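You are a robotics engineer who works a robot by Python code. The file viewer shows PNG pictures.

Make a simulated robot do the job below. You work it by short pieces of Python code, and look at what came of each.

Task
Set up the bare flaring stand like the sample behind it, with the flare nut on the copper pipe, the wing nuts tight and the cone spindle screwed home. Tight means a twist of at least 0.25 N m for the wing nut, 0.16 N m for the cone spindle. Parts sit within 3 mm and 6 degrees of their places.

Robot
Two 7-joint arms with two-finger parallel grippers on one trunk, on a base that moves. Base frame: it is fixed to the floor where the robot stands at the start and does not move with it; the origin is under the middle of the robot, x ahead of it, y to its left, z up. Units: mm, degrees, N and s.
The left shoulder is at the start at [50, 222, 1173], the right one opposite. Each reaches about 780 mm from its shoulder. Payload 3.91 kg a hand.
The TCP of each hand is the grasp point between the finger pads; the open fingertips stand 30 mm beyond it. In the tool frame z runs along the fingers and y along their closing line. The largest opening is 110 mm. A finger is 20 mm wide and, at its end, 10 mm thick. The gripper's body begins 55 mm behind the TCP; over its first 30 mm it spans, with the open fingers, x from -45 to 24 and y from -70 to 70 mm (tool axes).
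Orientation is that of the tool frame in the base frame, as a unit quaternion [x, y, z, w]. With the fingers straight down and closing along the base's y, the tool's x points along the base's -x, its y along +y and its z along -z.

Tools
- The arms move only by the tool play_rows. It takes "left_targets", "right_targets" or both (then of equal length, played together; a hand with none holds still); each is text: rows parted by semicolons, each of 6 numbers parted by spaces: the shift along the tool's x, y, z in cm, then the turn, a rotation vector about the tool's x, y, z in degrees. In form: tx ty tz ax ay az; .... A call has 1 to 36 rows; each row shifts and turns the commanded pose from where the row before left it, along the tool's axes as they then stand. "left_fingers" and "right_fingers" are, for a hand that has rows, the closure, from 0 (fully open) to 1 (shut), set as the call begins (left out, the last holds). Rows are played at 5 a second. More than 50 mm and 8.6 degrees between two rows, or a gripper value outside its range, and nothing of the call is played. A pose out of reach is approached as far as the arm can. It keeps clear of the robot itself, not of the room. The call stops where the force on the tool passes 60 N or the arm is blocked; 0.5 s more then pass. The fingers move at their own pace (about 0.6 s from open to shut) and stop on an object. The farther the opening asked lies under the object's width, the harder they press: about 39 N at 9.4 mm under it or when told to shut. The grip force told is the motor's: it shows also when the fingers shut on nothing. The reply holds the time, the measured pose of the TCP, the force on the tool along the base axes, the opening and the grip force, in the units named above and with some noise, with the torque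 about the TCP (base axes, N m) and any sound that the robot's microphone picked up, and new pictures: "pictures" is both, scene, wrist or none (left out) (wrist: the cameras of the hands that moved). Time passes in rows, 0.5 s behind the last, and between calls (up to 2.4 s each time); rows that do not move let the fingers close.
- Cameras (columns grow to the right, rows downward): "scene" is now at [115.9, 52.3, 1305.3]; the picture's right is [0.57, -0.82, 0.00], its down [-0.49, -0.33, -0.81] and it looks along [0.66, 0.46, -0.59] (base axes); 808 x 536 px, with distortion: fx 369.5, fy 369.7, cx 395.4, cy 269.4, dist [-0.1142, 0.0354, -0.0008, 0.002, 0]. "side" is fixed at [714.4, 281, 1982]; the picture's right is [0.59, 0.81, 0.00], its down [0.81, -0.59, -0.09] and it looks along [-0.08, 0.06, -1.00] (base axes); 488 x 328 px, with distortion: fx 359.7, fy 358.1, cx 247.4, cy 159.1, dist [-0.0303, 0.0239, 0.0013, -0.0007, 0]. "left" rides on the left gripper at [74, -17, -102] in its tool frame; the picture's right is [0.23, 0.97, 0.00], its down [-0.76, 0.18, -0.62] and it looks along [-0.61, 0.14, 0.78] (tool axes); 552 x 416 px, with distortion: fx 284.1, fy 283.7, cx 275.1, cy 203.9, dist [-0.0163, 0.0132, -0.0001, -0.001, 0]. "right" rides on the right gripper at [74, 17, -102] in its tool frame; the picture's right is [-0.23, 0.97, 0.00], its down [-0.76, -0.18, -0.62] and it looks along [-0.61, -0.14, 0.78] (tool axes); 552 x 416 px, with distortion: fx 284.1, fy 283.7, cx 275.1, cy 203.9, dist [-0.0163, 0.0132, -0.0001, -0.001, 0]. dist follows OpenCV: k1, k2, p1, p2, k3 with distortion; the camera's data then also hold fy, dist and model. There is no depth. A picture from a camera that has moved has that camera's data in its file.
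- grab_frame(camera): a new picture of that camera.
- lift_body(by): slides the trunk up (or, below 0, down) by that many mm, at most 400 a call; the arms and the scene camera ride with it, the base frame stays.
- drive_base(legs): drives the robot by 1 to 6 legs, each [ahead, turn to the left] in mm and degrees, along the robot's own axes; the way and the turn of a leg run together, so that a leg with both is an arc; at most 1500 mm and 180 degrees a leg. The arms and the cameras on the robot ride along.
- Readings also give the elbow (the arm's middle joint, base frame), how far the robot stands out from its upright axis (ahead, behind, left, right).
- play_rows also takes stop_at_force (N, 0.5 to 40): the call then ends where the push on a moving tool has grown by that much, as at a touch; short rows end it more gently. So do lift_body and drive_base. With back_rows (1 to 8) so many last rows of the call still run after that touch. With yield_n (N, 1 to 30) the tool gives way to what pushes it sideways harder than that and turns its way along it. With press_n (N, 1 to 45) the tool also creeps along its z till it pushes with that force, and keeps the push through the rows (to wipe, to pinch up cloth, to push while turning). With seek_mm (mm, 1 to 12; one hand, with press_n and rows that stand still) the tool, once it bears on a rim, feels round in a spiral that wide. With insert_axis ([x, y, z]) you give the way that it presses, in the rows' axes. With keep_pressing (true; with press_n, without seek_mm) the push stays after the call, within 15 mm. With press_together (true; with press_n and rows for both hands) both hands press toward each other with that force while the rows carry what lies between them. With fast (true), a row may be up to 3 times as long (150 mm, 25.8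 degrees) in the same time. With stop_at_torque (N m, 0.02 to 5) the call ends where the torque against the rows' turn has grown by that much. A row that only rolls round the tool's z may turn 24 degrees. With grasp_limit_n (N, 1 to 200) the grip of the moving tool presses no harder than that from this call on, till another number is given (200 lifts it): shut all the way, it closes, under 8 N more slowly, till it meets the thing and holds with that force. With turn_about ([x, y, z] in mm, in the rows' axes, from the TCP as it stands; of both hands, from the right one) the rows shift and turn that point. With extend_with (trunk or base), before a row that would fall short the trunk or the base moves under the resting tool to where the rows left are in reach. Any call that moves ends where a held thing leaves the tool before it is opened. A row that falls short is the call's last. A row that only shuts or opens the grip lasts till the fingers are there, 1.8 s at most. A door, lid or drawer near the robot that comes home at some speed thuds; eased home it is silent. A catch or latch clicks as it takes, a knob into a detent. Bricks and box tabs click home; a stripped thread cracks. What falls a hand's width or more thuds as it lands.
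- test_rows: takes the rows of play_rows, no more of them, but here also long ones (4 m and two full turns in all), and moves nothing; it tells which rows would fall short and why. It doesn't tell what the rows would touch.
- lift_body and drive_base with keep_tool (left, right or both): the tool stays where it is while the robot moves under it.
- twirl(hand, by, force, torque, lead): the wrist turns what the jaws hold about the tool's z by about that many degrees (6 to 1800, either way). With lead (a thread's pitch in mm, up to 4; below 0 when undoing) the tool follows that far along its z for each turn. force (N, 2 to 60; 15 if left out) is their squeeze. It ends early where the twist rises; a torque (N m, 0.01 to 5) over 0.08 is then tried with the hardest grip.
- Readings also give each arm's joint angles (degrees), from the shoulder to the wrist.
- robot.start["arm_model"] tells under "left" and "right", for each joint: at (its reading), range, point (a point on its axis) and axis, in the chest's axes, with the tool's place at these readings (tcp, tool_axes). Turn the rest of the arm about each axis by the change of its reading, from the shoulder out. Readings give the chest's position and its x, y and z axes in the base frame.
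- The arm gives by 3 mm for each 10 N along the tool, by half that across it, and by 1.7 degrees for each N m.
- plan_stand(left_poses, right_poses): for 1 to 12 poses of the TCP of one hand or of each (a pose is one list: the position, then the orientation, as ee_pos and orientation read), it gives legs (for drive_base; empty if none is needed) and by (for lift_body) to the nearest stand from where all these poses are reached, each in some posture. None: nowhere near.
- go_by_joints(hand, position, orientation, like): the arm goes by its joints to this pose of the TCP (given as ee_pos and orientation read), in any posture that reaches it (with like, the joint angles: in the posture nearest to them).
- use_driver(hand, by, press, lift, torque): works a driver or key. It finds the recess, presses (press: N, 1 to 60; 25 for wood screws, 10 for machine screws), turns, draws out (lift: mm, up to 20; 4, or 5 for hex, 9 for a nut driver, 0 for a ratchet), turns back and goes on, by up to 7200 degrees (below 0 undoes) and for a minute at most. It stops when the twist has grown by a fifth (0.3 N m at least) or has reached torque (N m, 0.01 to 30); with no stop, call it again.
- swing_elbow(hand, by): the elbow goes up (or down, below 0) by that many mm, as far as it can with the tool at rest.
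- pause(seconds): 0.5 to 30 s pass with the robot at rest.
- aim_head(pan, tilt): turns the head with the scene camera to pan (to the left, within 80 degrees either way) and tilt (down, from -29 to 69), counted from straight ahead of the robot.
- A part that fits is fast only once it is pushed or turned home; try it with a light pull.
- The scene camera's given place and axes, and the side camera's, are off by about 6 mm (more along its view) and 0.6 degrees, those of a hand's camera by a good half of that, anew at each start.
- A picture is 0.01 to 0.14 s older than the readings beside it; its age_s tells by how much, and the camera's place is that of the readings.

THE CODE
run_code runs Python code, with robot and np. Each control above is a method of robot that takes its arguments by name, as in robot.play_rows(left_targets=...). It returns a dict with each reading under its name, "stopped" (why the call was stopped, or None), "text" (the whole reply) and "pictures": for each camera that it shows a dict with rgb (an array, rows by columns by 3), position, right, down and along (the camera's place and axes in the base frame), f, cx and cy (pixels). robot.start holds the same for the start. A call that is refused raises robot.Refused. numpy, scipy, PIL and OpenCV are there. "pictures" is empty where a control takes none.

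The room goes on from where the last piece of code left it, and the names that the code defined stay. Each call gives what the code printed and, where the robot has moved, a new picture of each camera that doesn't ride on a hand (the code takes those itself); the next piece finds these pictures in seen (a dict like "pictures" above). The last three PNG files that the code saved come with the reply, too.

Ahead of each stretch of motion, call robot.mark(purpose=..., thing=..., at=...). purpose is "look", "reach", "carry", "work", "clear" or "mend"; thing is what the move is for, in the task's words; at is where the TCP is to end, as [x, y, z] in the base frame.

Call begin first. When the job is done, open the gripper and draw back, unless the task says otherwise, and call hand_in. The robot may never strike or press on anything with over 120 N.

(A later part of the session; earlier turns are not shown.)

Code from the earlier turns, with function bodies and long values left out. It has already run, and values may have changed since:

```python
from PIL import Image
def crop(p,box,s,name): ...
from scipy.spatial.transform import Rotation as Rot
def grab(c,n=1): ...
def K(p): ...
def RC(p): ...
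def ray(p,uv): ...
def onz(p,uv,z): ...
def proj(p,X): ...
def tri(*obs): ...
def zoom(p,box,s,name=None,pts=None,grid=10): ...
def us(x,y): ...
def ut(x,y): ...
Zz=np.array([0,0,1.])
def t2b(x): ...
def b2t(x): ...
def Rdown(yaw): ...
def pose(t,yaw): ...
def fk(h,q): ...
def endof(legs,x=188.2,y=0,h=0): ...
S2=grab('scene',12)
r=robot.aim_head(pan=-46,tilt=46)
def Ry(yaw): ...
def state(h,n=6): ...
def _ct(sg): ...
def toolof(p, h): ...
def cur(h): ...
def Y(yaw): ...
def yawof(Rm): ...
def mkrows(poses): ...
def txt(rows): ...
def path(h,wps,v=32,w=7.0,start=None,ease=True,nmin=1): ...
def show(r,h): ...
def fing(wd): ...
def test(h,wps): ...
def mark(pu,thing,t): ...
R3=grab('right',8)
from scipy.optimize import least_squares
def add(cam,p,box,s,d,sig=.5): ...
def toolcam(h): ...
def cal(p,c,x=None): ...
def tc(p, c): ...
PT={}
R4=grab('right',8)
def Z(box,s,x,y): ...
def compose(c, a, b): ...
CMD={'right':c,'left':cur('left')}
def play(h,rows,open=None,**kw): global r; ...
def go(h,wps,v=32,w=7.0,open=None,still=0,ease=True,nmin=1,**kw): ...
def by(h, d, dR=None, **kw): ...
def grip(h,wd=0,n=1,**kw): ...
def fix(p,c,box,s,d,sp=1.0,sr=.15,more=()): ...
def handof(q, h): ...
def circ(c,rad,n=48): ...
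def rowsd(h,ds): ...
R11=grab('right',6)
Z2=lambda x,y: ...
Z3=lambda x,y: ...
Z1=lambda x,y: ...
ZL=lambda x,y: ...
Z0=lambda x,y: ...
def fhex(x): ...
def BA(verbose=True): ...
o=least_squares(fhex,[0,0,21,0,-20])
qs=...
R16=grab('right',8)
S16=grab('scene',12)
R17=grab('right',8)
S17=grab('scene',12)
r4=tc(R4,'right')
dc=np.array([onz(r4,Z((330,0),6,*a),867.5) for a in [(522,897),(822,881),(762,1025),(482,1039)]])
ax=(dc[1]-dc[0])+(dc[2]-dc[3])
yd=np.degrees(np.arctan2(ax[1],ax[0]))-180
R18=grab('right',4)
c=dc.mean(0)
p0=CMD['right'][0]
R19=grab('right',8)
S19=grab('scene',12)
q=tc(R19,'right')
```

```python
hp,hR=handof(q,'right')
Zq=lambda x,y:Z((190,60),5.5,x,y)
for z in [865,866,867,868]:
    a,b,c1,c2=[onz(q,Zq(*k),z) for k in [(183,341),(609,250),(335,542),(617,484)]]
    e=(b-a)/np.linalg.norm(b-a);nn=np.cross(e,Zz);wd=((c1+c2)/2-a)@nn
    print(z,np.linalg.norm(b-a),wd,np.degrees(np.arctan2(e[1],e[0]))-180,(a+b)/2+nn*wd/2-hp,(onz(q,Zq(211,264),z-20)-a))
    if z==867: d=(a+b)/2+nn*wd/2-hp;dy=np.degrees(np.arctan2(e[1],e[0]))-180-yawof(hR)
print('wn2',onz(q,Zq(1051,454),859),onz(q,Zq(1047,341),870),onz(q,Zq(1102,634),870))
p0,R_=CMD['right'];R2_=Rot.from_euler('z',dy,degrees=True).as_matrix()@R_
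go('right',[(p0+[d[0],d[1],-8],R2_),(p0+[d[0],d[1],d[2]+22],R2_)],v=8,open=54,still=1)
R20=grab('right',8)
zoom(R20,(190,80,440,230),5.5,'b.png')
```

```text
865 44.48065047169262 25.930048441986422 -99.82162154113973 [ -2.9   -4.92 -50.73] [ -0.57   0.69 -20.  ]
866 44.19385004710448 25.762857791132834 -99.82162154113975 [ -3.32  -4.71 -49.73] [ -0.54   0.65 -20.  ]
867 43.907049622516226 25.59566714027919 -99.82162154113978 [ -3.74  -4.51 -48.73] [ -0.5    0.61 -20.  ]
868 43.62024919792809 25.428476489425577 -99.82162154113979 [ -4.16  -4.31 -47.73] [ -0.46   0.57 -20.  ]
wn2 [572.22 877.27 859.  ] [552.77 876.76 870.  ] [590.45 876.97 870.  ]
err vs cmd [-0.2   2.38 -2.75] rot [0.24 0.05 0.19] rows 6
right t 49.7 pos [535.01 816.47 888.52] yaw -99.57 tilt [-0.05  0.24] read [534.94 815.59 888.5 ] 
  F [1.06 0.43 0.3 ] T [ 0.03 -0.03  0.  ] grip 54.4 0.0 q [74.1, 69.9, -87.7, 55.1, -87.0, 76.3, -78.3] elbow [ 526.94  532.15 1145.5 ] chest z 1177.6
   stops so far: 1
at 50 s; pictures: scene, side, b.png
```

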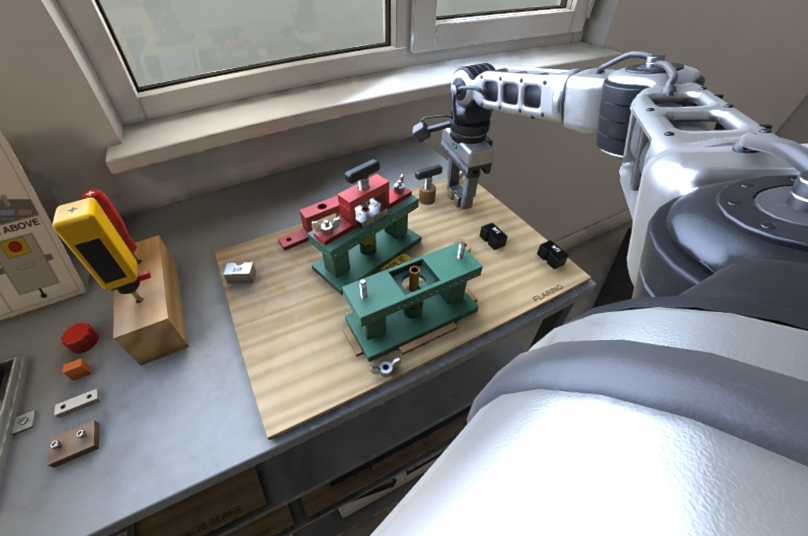

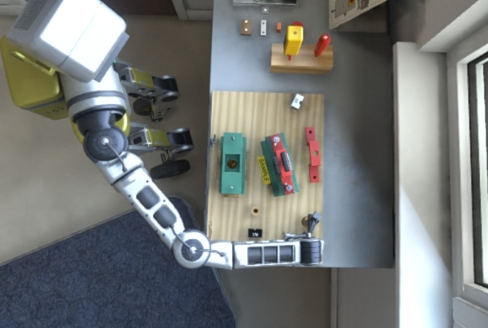

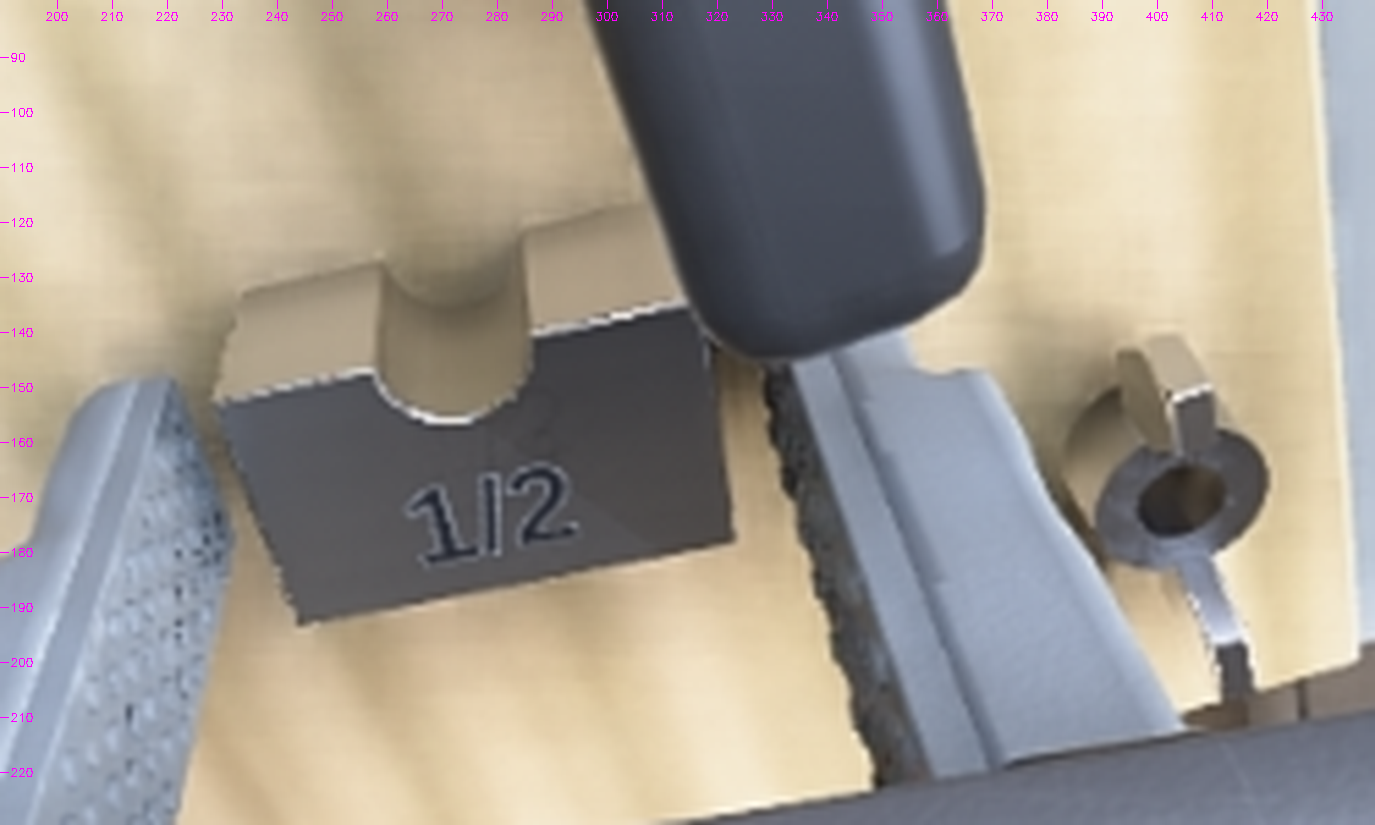

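```python
grip('right',0,n=2,grasp_limit_n=200)
R21=grab('right',6)
if 40<r['right_grip_width']<46:
    mark('carry','die half',(324,613.3,967))
    p0=CMD['right'][0]
    go('right',[((p0[0],p0[1],950),None),((490,755,1012),-97),((352,632,1016),-91),((328,613.0,983),-90.25)],v=32,w=8,still=1)
R22=grab('right',8);S22=grab('scene',12)
q=tc(R22,'right')
zoom(R22,(180,30,380,230),6,'a.png',pts=proj(q,[PT[k] for k in ['ptop','SL','SR','TFR','TNR','TFL','TNL','PNL','PFL','PNR','PFR']]))
zoom(S22,(340,200,500,330),7,'c.png')
```

```text
err vs cmd [ 0.36  1.75 -1.97] rot [ 0.17  0.09 -0.25] rows 2
right t 50.5 pos [535.56 815.85 889.3 ] yaw -100.01 tilt [-0.09  0.17] read [534.94 815.59 888.7 ] 
  F [-0.52  0.35  0.4 ] T [-0.05 -0.01  0.03] grip 42.4 39.0 q [74.1, 69.8, -87.7, 54.9, -87.0, 76.4, -77.9] elbow [ 526.94  532.15 1145.5 ] chest z 1177.6
   stops so far: 1
err vs cmd [-1.31  1.09 -0.59] rot [-0.03  0.07 -0.22] rows 15
right t 53.9 pos [326.69 614.09 982.41] yaw -90.47 tilt [-0.07 -0.03] read [327.04 612.95 981.2 ] 
  F [-0.44 -0.08 -1.7 ] T [-0.03  0.    0.  ] grip 42.4 38.6 q [79.9, 87.2, -80.1, 132.4, -90.5, 90.1, -26.9] elbow [ 575.52  463.42 1167.8 ] chest z 1173.3
   stops so far: 1
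at 54 s; pictures: scene, side, a.png, c.png
```

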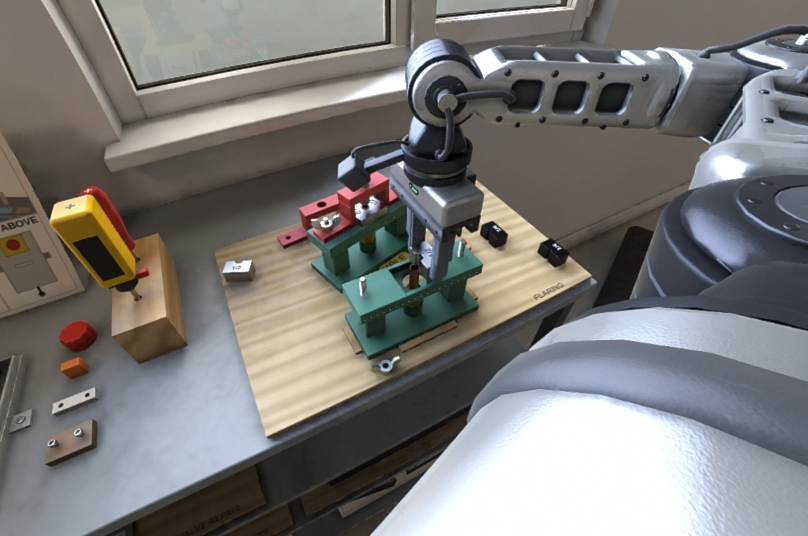

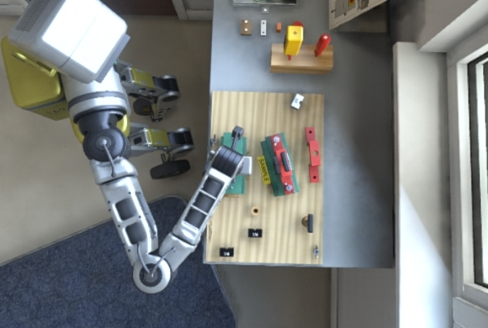

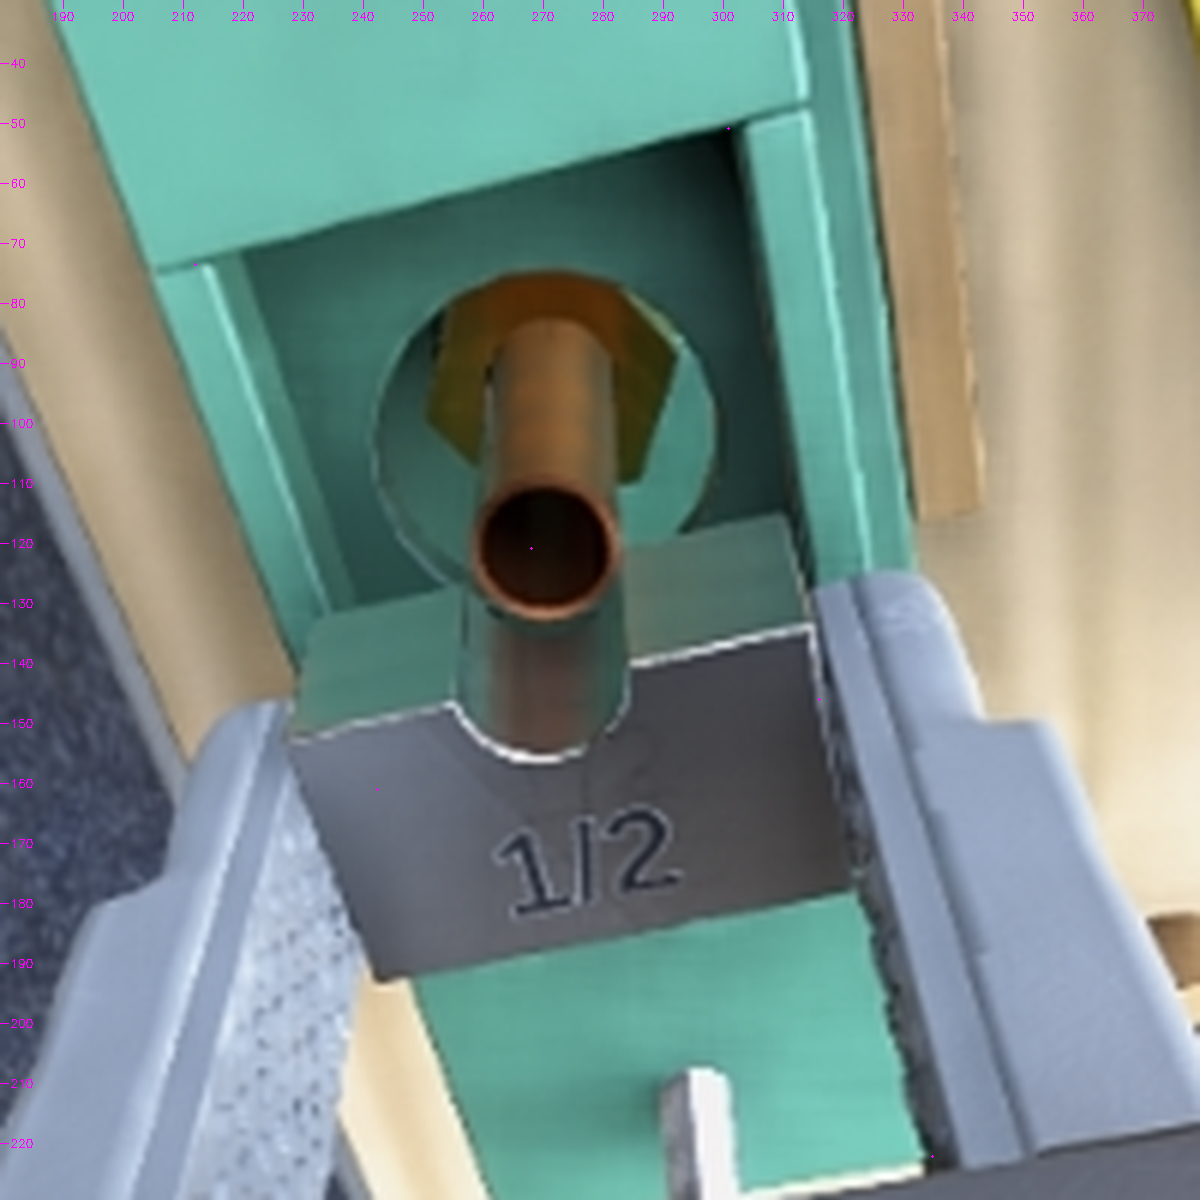

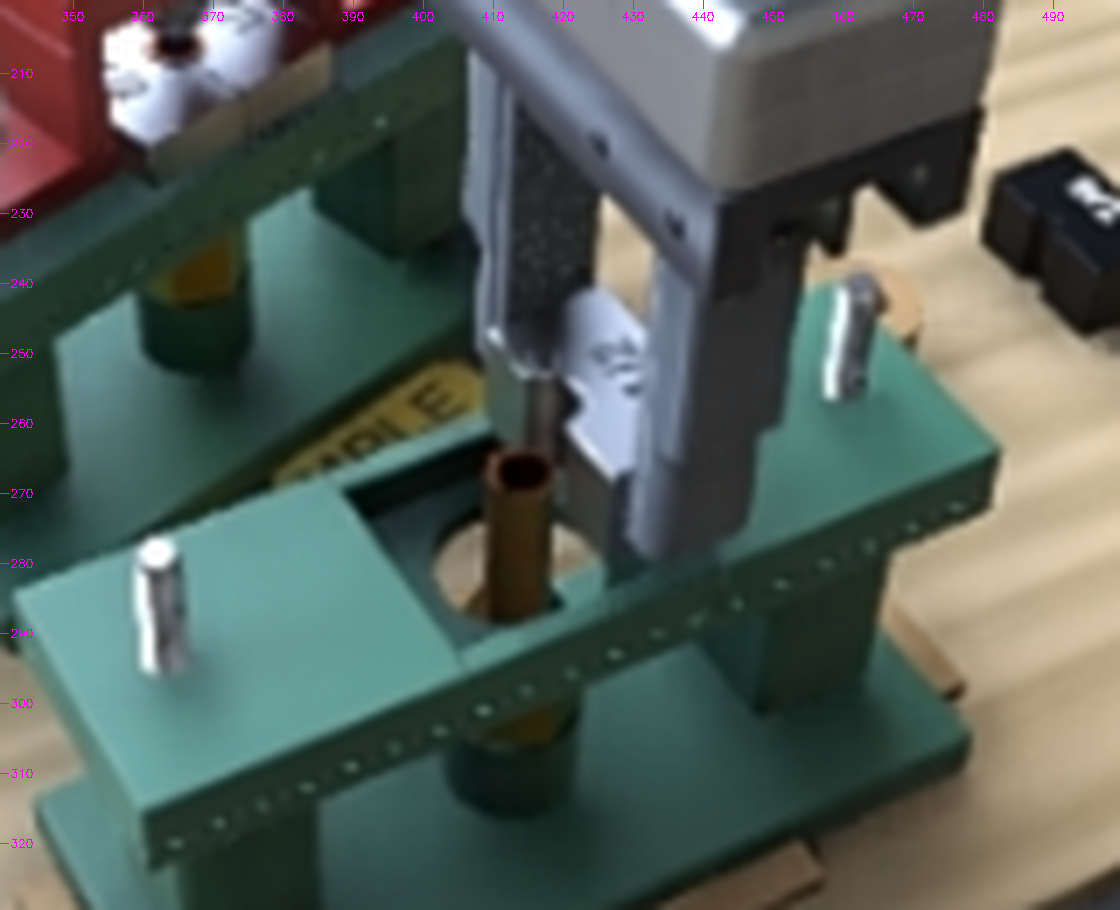

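```python
Zq=lambda x,y:Z((180,30),6,x,y)
q=fix(R22,'right',(180,30),6,dict(PNL=(207,263),PFL=(745,122),ptop=(547,552)))
hp,hR=handof(q,'right');print(hp,yawof(hR),np.degrees(hR[:2,2]))
def boxfit(q,obs,x0):
    # x: centre of top, yaw, width(u), height ; length 44 along n
    def f(x):
        Rz=Rot.from_euler('z',x[3],degrees=True).as_matrix()
        return np.concatenate([proj(q,x[:3]+Rz@np.array([su*x[4]/2,sn*22,-sz*x[5]]))[0]-uv for (su,sn,sz),uv in obs]+[[(x[4]-25.5)/2,(x[5]-20)/2]])
    o=least_squares(f,x0);print(o.x,'res',np.abs(o.fun).max());return o.x
x=boxfit(q,[((-1,-1,0),Zq(286,742)),((-1,1,0),Zq(811,625)),((1,1,0),Zq(856,891)),((1,-1,0),Zq(376,984)),((-1,-1,1),Zq(312,620)),((-1,1,1),Zq(783,512))],[327,613,960,0,25.5,20])
for z in [922,923,924,925]: print(z,onz(q,Zq(346,580),z),onz(q,Zq(246,255),z),onz(q,Zq(545,268),z),onz(q,Zq(371,432),z),onz(q,Zq(718,432),z))
print(onz(q,Zq(330,607),934.35),onz(q,Zq(207,263),934.35),onz(q,Zq(814,580),934.35),onz(q,Zq(745,122),934.35))
print('pocket walls u',(PT['PFL']+PT['PNL'])/2,(PT['PFR']+PT['PNR'])/2)
```

```text
fix right [-1.08 -0.57  1.52 -0.01 -0.1   0.06] rms 0.29
[326.91 612.72 980.89] -90.58092570341944 [-0.07 -0.07]
[329.28 611.9  959.86   0.06  25.85  22.41] res 1.205451233436749
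922 [319.1  590.34 922.  ] [287.74 591.3  922.  ] [295.05 617.08 922.  ] [305.48 597.34 922.  ] [313.17 629.51 922.  ]
923 [318.71 590.58 923.  ] [287.54 591.53 923.  ] [294.81 617.15 923.  ] [305.17 597.54 923.  ] [312.82 629.51 923.  ]
924 [318.32 590.82 924.  ] [287.34 591.77 924.  ] [294.57 617.23 924.  ] [304.87 597.74 924.  ] [312.47 629.51 924.  ]
925 [317.94 591.06 925.  ] [287.15 592.   925.  ] [294.33 617.3  925.  ] [304.56 597.93 925.  ] [312.12 629.51 925.  ]
[316.51 590.99 934.35] [285.15 590.82 934.35] [324.44 635.68 934.35] [285.18 636.09 934.35]
pocket walls u [285.25 613.46 934.37] [337.14 613.12 934.37]
at 54 s; pictures: none, as the robot has not moved
```

```python
rows=rowsd('right',[(-3.2,1.2,-0.3),(-2.8,0.1,-0.9),(0,0,-1.6),(0,0,-2.7),(0.3,0,-3),(0.5,0,-3),(0,0,-2.5),(0,0,-2)])
rows[0][5]=0.3
play('right',rows,stop_at_force=5)
R23=grab('right',8);S23=grab('scene',12)
q=tc(R23,'right')
zoom(R23,(180,30,380,230),6,'a.png',pts=proj(q,[PT[k] for k in ['ptop','SL','SR','TFR','TNR','TFL','TNL','PNL','PFL','PNR','PFR']]))
```

```text
err vs cmd [0.21 2.14 7.68] rot [-0.03  0.02 -0.07] rows 8
right t 55.7 pos [323.01 616.45 974.68] yaw -90.62 tilt [-0.02 -0.03] read [323.69 615.68 974.9 ] 
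  F [ 0.32 -0.26 -2.3 ] T [ 0.03  0.03 -0.01] grip 42.4 39.2 q [78.9, 86.0, -80.4, 131.8, -91.5, 89.4, -26.2] elbow [ 570.89  467.81 1170.1 ] chest z 1173.3
   stops so far: 1 | stopped in row 7 (right hand): the force on the tool changed by as much as was asked; the commanded pose now lies on the row's line, as far along as the tool got
at 56 s; pictures: scene, side, a.png
```

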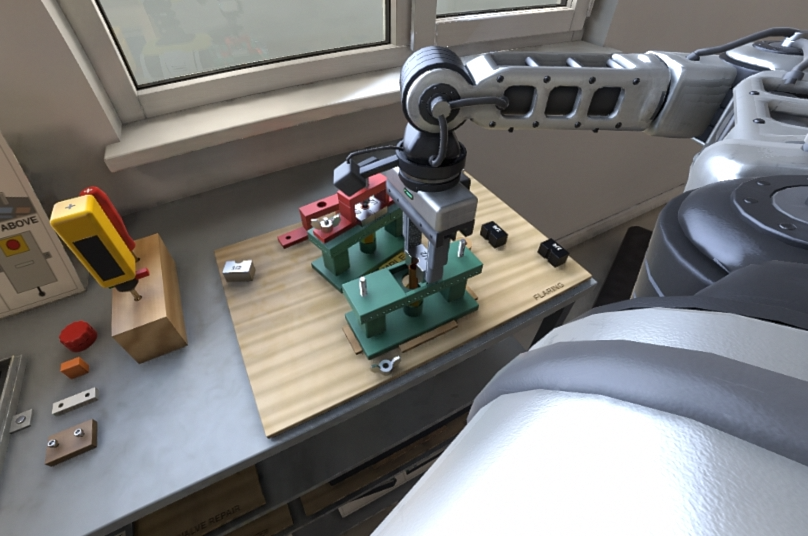

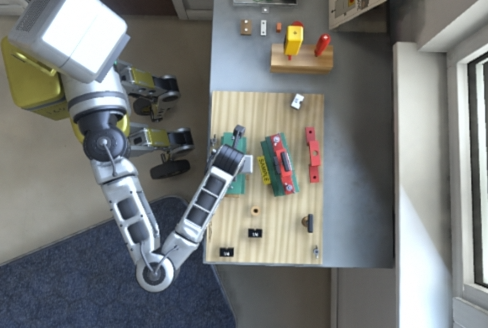

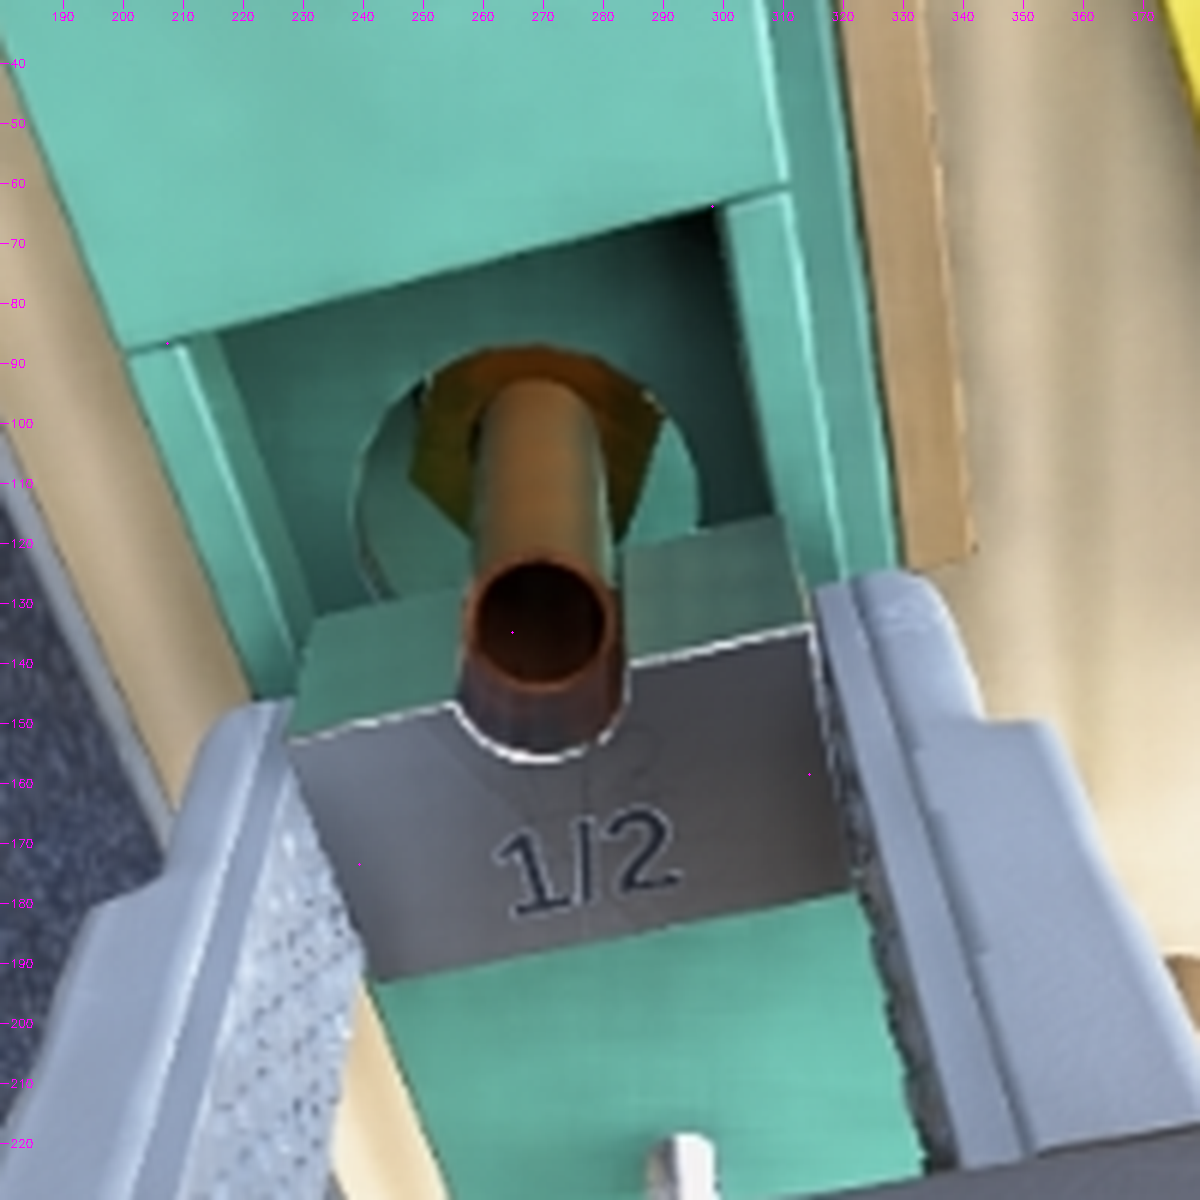

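```python
q=fix(R23,'right',(180,30),6,dict(PNL=(179,343),PFL=(722,205)))
hp,hR=handof(q,'right');print(hp,yawof(hR),np.degrees(hR[:2,2]))
x=boxfit(q,[((-1,-1,0),Zq(286,742)),((-1,1,0),Zq(811,625)),((1,1,0),Zq(856,891)),((1,-1,0),Zq(376,984)),((-1,-1,1),Zq(312,620)),((-1,1,1),Zq(783,512))],[327,613,960,0,25.5,20])
for z in [933.5,934.4,935.5]:print(z,onz(q,Zq(312,620),z),onz(q,Zq(783,512),z))
print('walls',onz(q,Zq(299,650),934.35),onz(q,Zq(775,512),934.35),'pipe',onz(q,Zq(540,623),946.9))
S23=grab('scene',16)
pts=[x[:3]+np.array([su*x[4]/2,sn*22,-sz*x[5]]) for su in(-1,1) for sn in (-1,1) for sz in (0,1)]
Image.fromarray(zoom(S23,(380,235,470,310),12,pts=proj(qs,pts+[PT[k] for k in ['PNL','PFL','PNR','PFR']]))).point(lambda v:min(255,int(255*(v/255)**.7))).save('a.png')
```

```text
fix right [-0.68  0.2  -0.26 -0.   -0.06  0.01] rms 0.09
[322.82 615.67 975.01] -90.67003679678258 [-0.02 -0.06]
[325.22 614.85 953.98  -0.04  25.86  22.39] res 1.1946643567417787
933.5 [311.21 593.24 933.5 ] [311.25 636.74 933.5 ]
934.4 [310.84 593.49 934.4 ] [310.88 636.71 934.4 ]
935.5 [310.39 593.78 935.5 ] [310.43 636.68 935.5 ]
walls [313.39 591.34 934.35] [310.74 636.04 934.35] pipe [310.43 615.18 946.9 ]
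at 56 s; pictures: a.png
```

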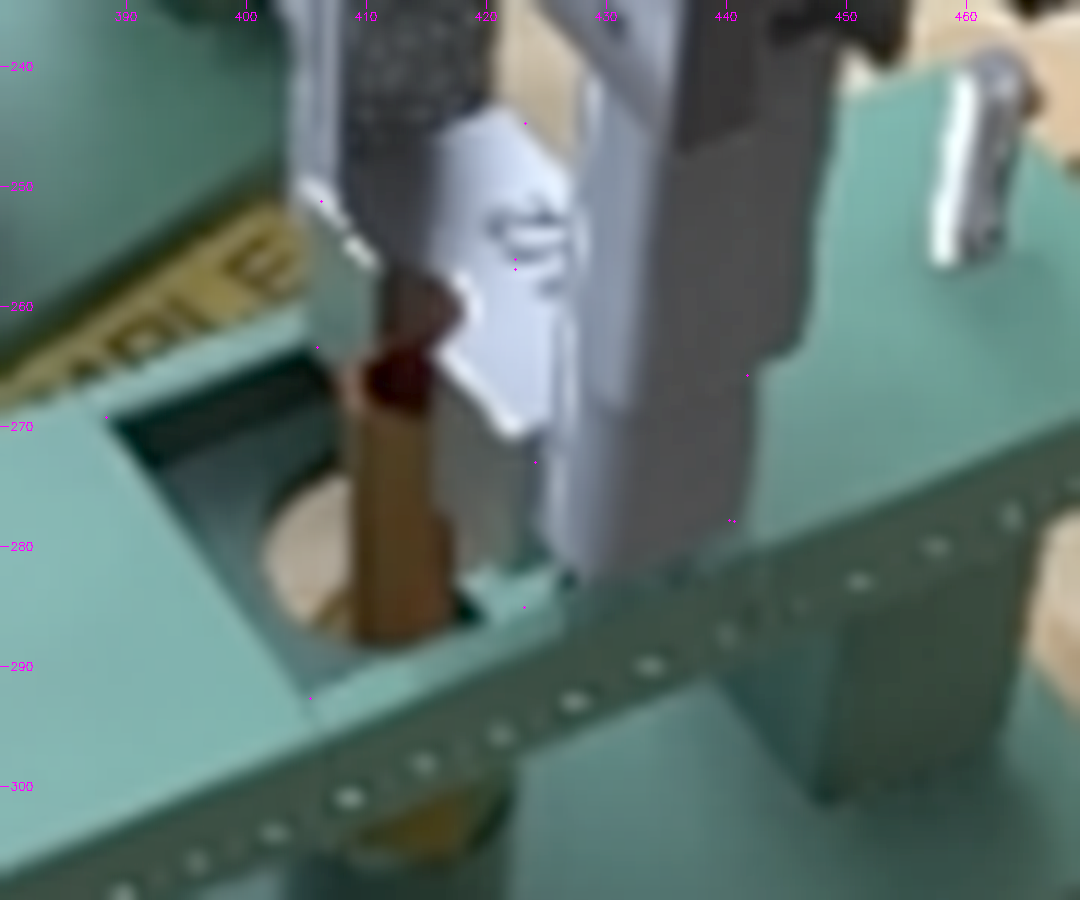

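```python
play('right',rowsd('right',[(-0.2,-1.5,0.5),(0,0,0),(0,0,-1.2),(0,0,-2),(0,0,-3),(0.3,0,-3),(0.3,0,-2),(0,0,-1.5)]),stop_at_force=5)
R24=grab('right',8);S24=grab('scene',12)
q=tc(R24,'right')
zoom(R24,(180,30,380,230),6,'a.png',pts=proj(q,[PT[k] for k in ['ptop','SL','SR','TFR','TNR','TFL','TNL','PNL','PFL','PNR','PFR']]))
```

```text
err vs cmd [-1.16 -0.4   6.78] rot [0.06 0.   0.08] rows 8
right t 57.7 pos [322.25 614.55 969.26] yaw -90.54 tilt [-0.02  0.02] read [322.56 614.68 968.7 ] 
  F [ 0.66 -0.37  0.3 ] T [ 0.01 -0.01 -0.03] grip 42.4 38.7 q [77.8, 86.1, -81.0, 132.1, -92.8, 88.2, -26.0] elbow [ 570.   467.  1170.9] chest z 1173.3
   stops so far: 1 | stopped in row 7 (right hand): the force on the tool changed by as much as was asked; the commanded pose now lies on the row's line, as far along as the tool got
at 58 s; pictures: scene, side, a.png
```

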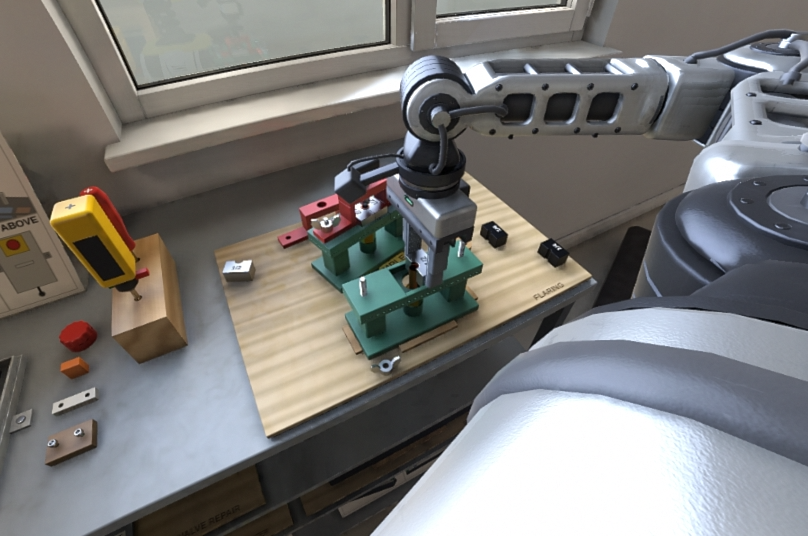

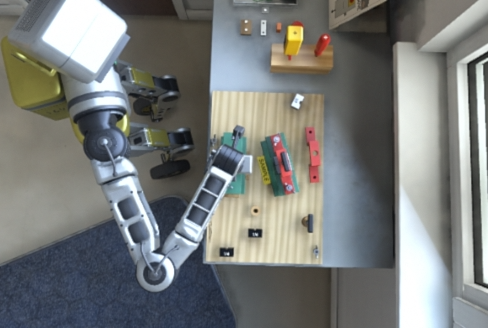

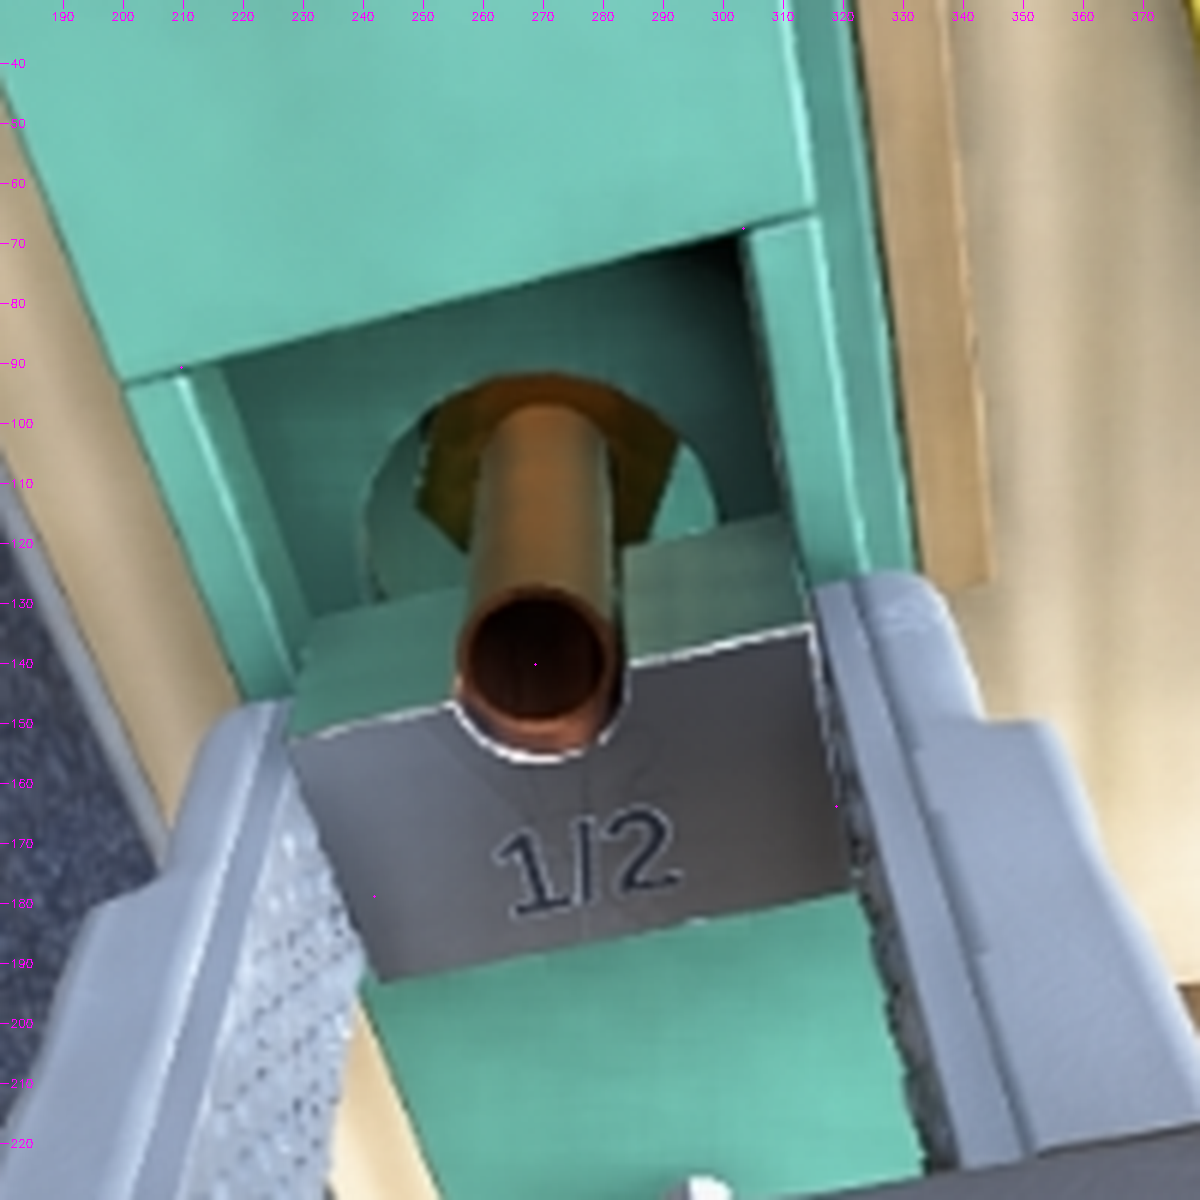

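```python
q=fix(R24,'right',(180,30),6,dict(PNL=(179,373),PFL=(745,232)))
hp,hR=handof(q,'right');print(hp,yawof(hR),np.degrees(hR[:2,2]))
S24=grab('scene',20)
Image.fromarray(zoom(S24,(380,235,470,310),12,pts=proj(qs,[PT[k] for k in ['PNL','PFL','PNR','PFR','ptop']]+[onz(q,Zq(*a),z) for a in [(286,742),(811,625),(856,891)] for z in (944,946,948,950,952)]))).point(lambda v:min(255,int(255*(v/255)**.7))).save('a.png')
zoom(R3,(440,0,552,100),9,'b.png')
for z in [924,926,928,930]:print(z,onz(q,Zq(312,620),z),onz(q,Zq(783,512),z))
for z in [946,948,950]:print(z,onz(q,Zq(286,742),z),onz(q,Zq(811,625),z),onz(q,Zq(856,891),z),onz(q,Zq(538,660),z))
```

```text
fix right [-0.01 -0.52  0.51  0.02 -0.01  0.03] rms 0.10
[322.14 614.56 968.52] -90.56653567036408 [-0.04  0.04]
924 [311.77 591.4  924.  ] [311.76 635.78 924.  ]
926 [310.95 591.93 926.  ] [310.95 635.72 926.  ]
928 [310.13 592.47 928.  ] [310.13 635.65 928.  ]
930 [309.32 593.   930.  ] [309.31 635.59 930.  ]
946 [312.62 591.59 946.  ] [312.45 635.77 946.  ] [338.57 635.88 946.  ] [310.32 613.87 946.  ]
948 [311.64 592.21 948.  ] [311.47 635.7  948.  ] [337.18 635.8  948.  ] [309.38 614.14 948.  ]
950 [310.67 592.83 950.  ] [310.5  635.62 950.  ] [335.8  635.73 950.  ] [308.45 614.41 950.  ]
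at 58 s; pictures: a.png, b.png
```

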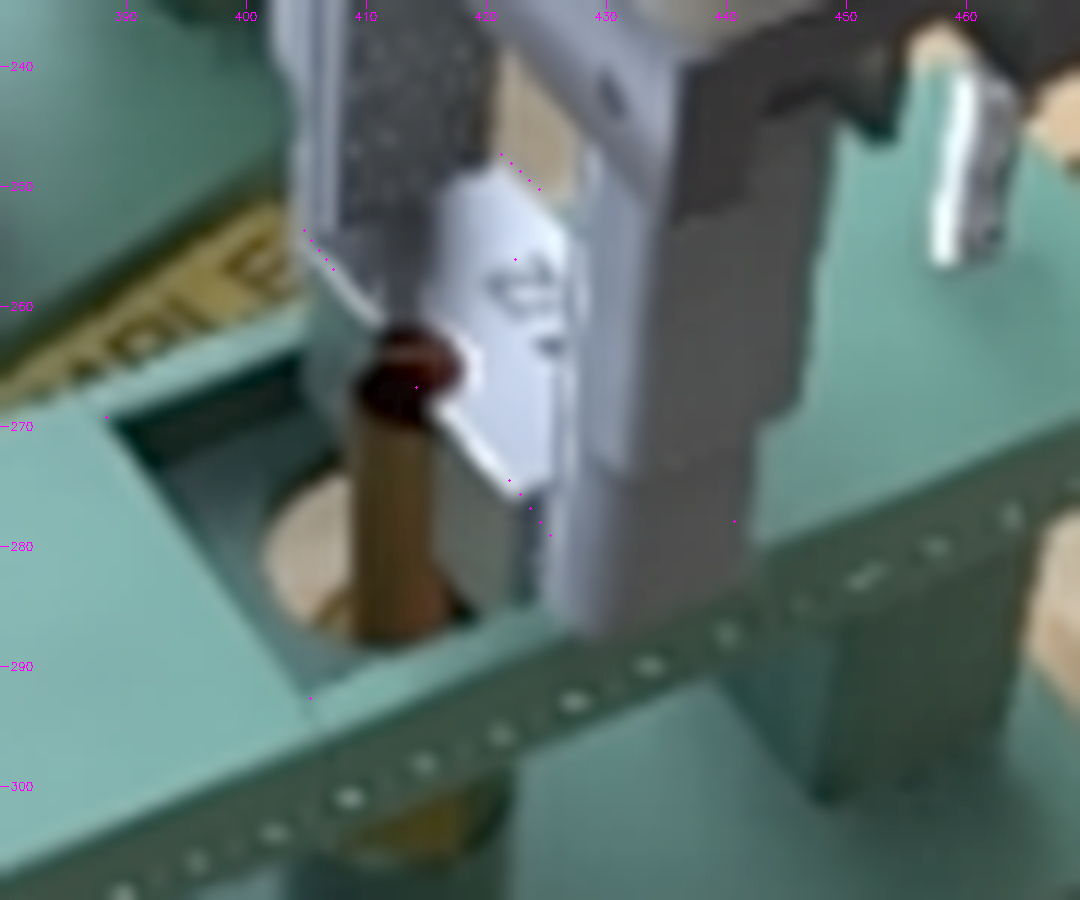

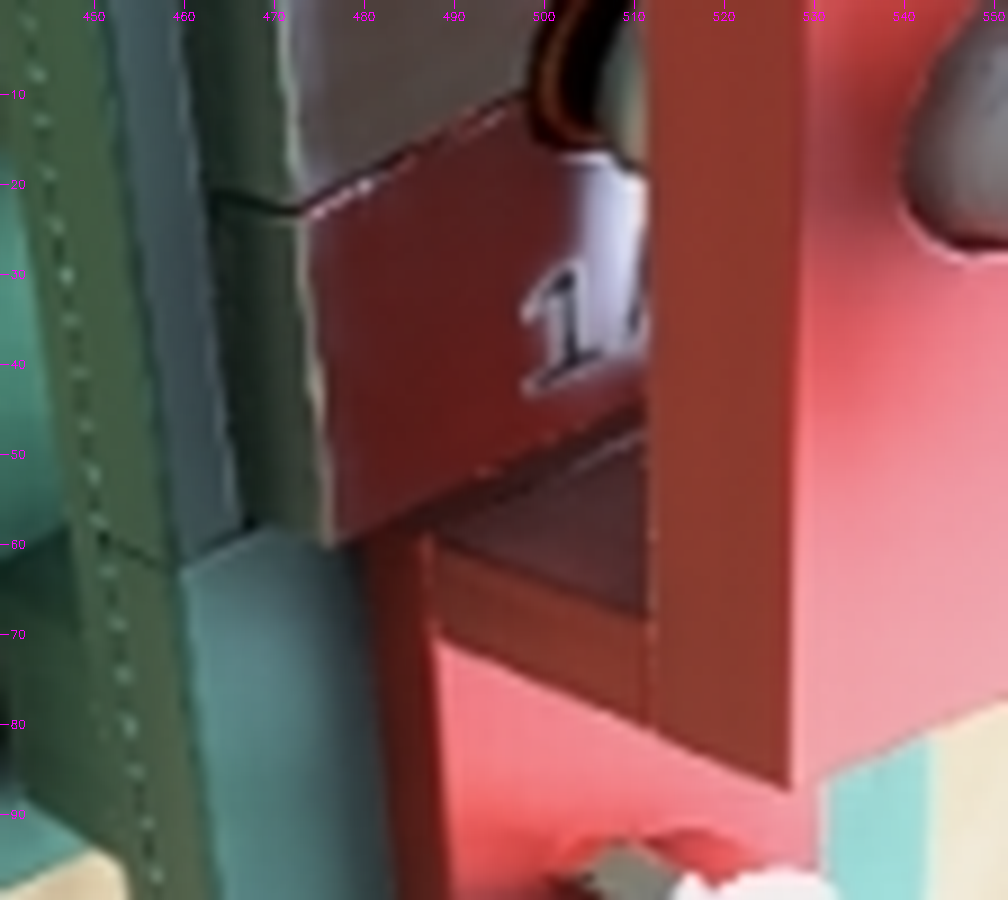

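```python
mark('work','die half',(322.7,614,965.5))
play('right',rowsd('right',[(0.4,-0.5,-0.8),(0.2,0,-1.6),(0,0,-1.6),(0,0,0),(0,0,0)]))
R25=grab('right',8);S25=grab('scene',16)
Image.fromarray(np.hstack([zoom(R25,(190,50,360,220),5),zoom(S25,(380,235,465,320),10)])).point(lambda v:min(255,int(255*(v/255)**.8))).save('a.png')
```

```text
err vs cmd [-0.64  0.46  3.92] rot [ 0.02  0.06 -0.  ] rows 5
right t 58.7 pos [322.22 614.51 969.18] yaw -90.54 tilt [-0.08  0.05] read [322.62 614.61 968.7 ] 
  F [-1.19  1.23 10.5 ] T [-0.14 -0.01 -0.02] grip 42.4 38.9 q [77.6, 86.1, -81.0, 132.0, -92.8, 88.0, -26.1] elbow [ 569.86  468.66 1167.2 ] chest z 1173.7
   stops so far: 1
at 59 s; pictures: scene, side, a.png
```

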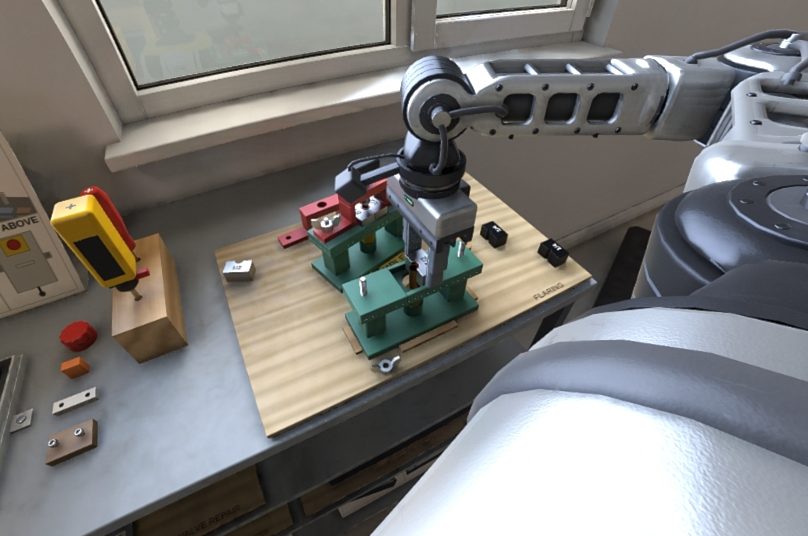

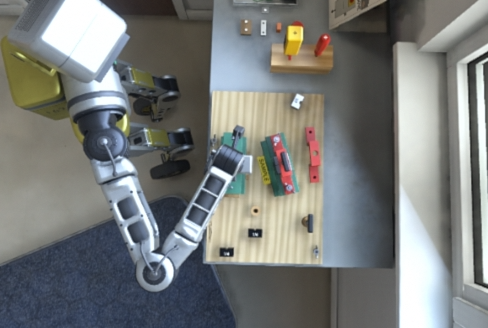

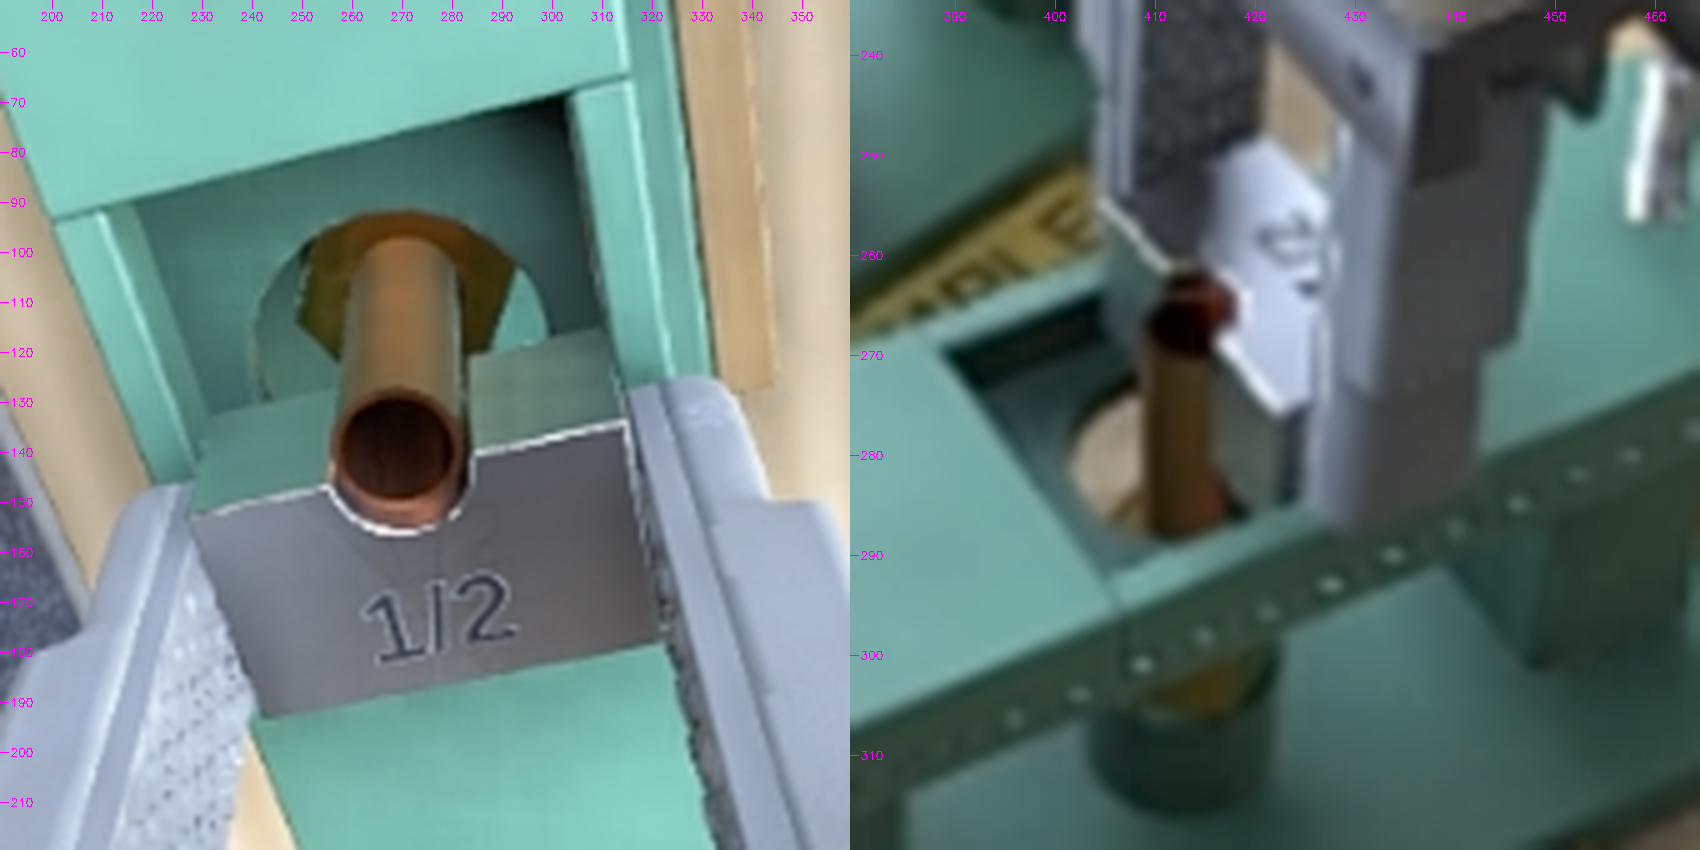

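```python
r3=fix(R3,'right',(160,0),6,dict(TNR=(686,1009),TFR=(1040,939),PNL=(497,164),PFL=(888,56),PNR=(606,607),PFR=(949,526),SK=(731,277),SR=(855,967)))
Zs=lambda x,y:Z((440,0),9,x,y)
def above(q,base,uv):
    o,d=ray(q,uv);t=((base-o)[:2]@d[:2])/(d[:2]@d[:2]);P_=o+t*d;return P_,np.linalg.norm((P_-base)[:2])
for a,b in [((252,527),(332,548)),((214,196),(298,212))]:
    B=onz(r3,Zs(*a),934.35);print(B,above(r3,B,Zs(*b)))
print('sample pipe rim',[onz(r3,Zs(538,90),z) for z in (944,946,948)])
q22=fix(R22,'right',(180,30),6,dict(PNL=(207,263),PFL=(745,122),ptop=(547,552)))
q11=fix(R11,'right',(170,0),5,dict(PNL=(280,481),PFL=(691,385),ptop=(536,697)))
print('right wall top',onz(q11,Z((170,0),5,545,847),934.35),[onz(q11,Z((170,0),5,540,805),z) for z in (922,924,926)])
zoom(R11,(230,130,330,200),12,'a.png')
zoom(S2,(640,205,700,250),20,'b.png')
```

```text
fix right [-0.37  0.15  0.07 -0.04 -0.08  0.04] rms 0.32
[341.99 746.29 934.35] (array([341.4 , 746.65, 945.15]), np.float64(0.6896299552332831))
[316.88 739.2  934.35] (array([316.74, 739.26, 945.81]), np.float64(0.15013763147487577))
sample pipe rim [array([313.35, 755.33, 944.  ]), array([312.91, 754.09, 946.  ]), array([312.46, 752.84, 948.  ])]
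fix right [-1.08 -0.57  1.52 -0.01 -0.1   0.06] rms 0.29
fix right [-0.19 -1.08  0.66  0.05 -0.   -0.01] rms 0.17
right wall top [337.61 608.75 934.35] [array([338.34, 608.04, 922.  ]), array([337.2 , 608.27, 924.  ]), array([336.07, 608.51, 926.  ])]
at 59 s; pictures: a.png, b.png
```

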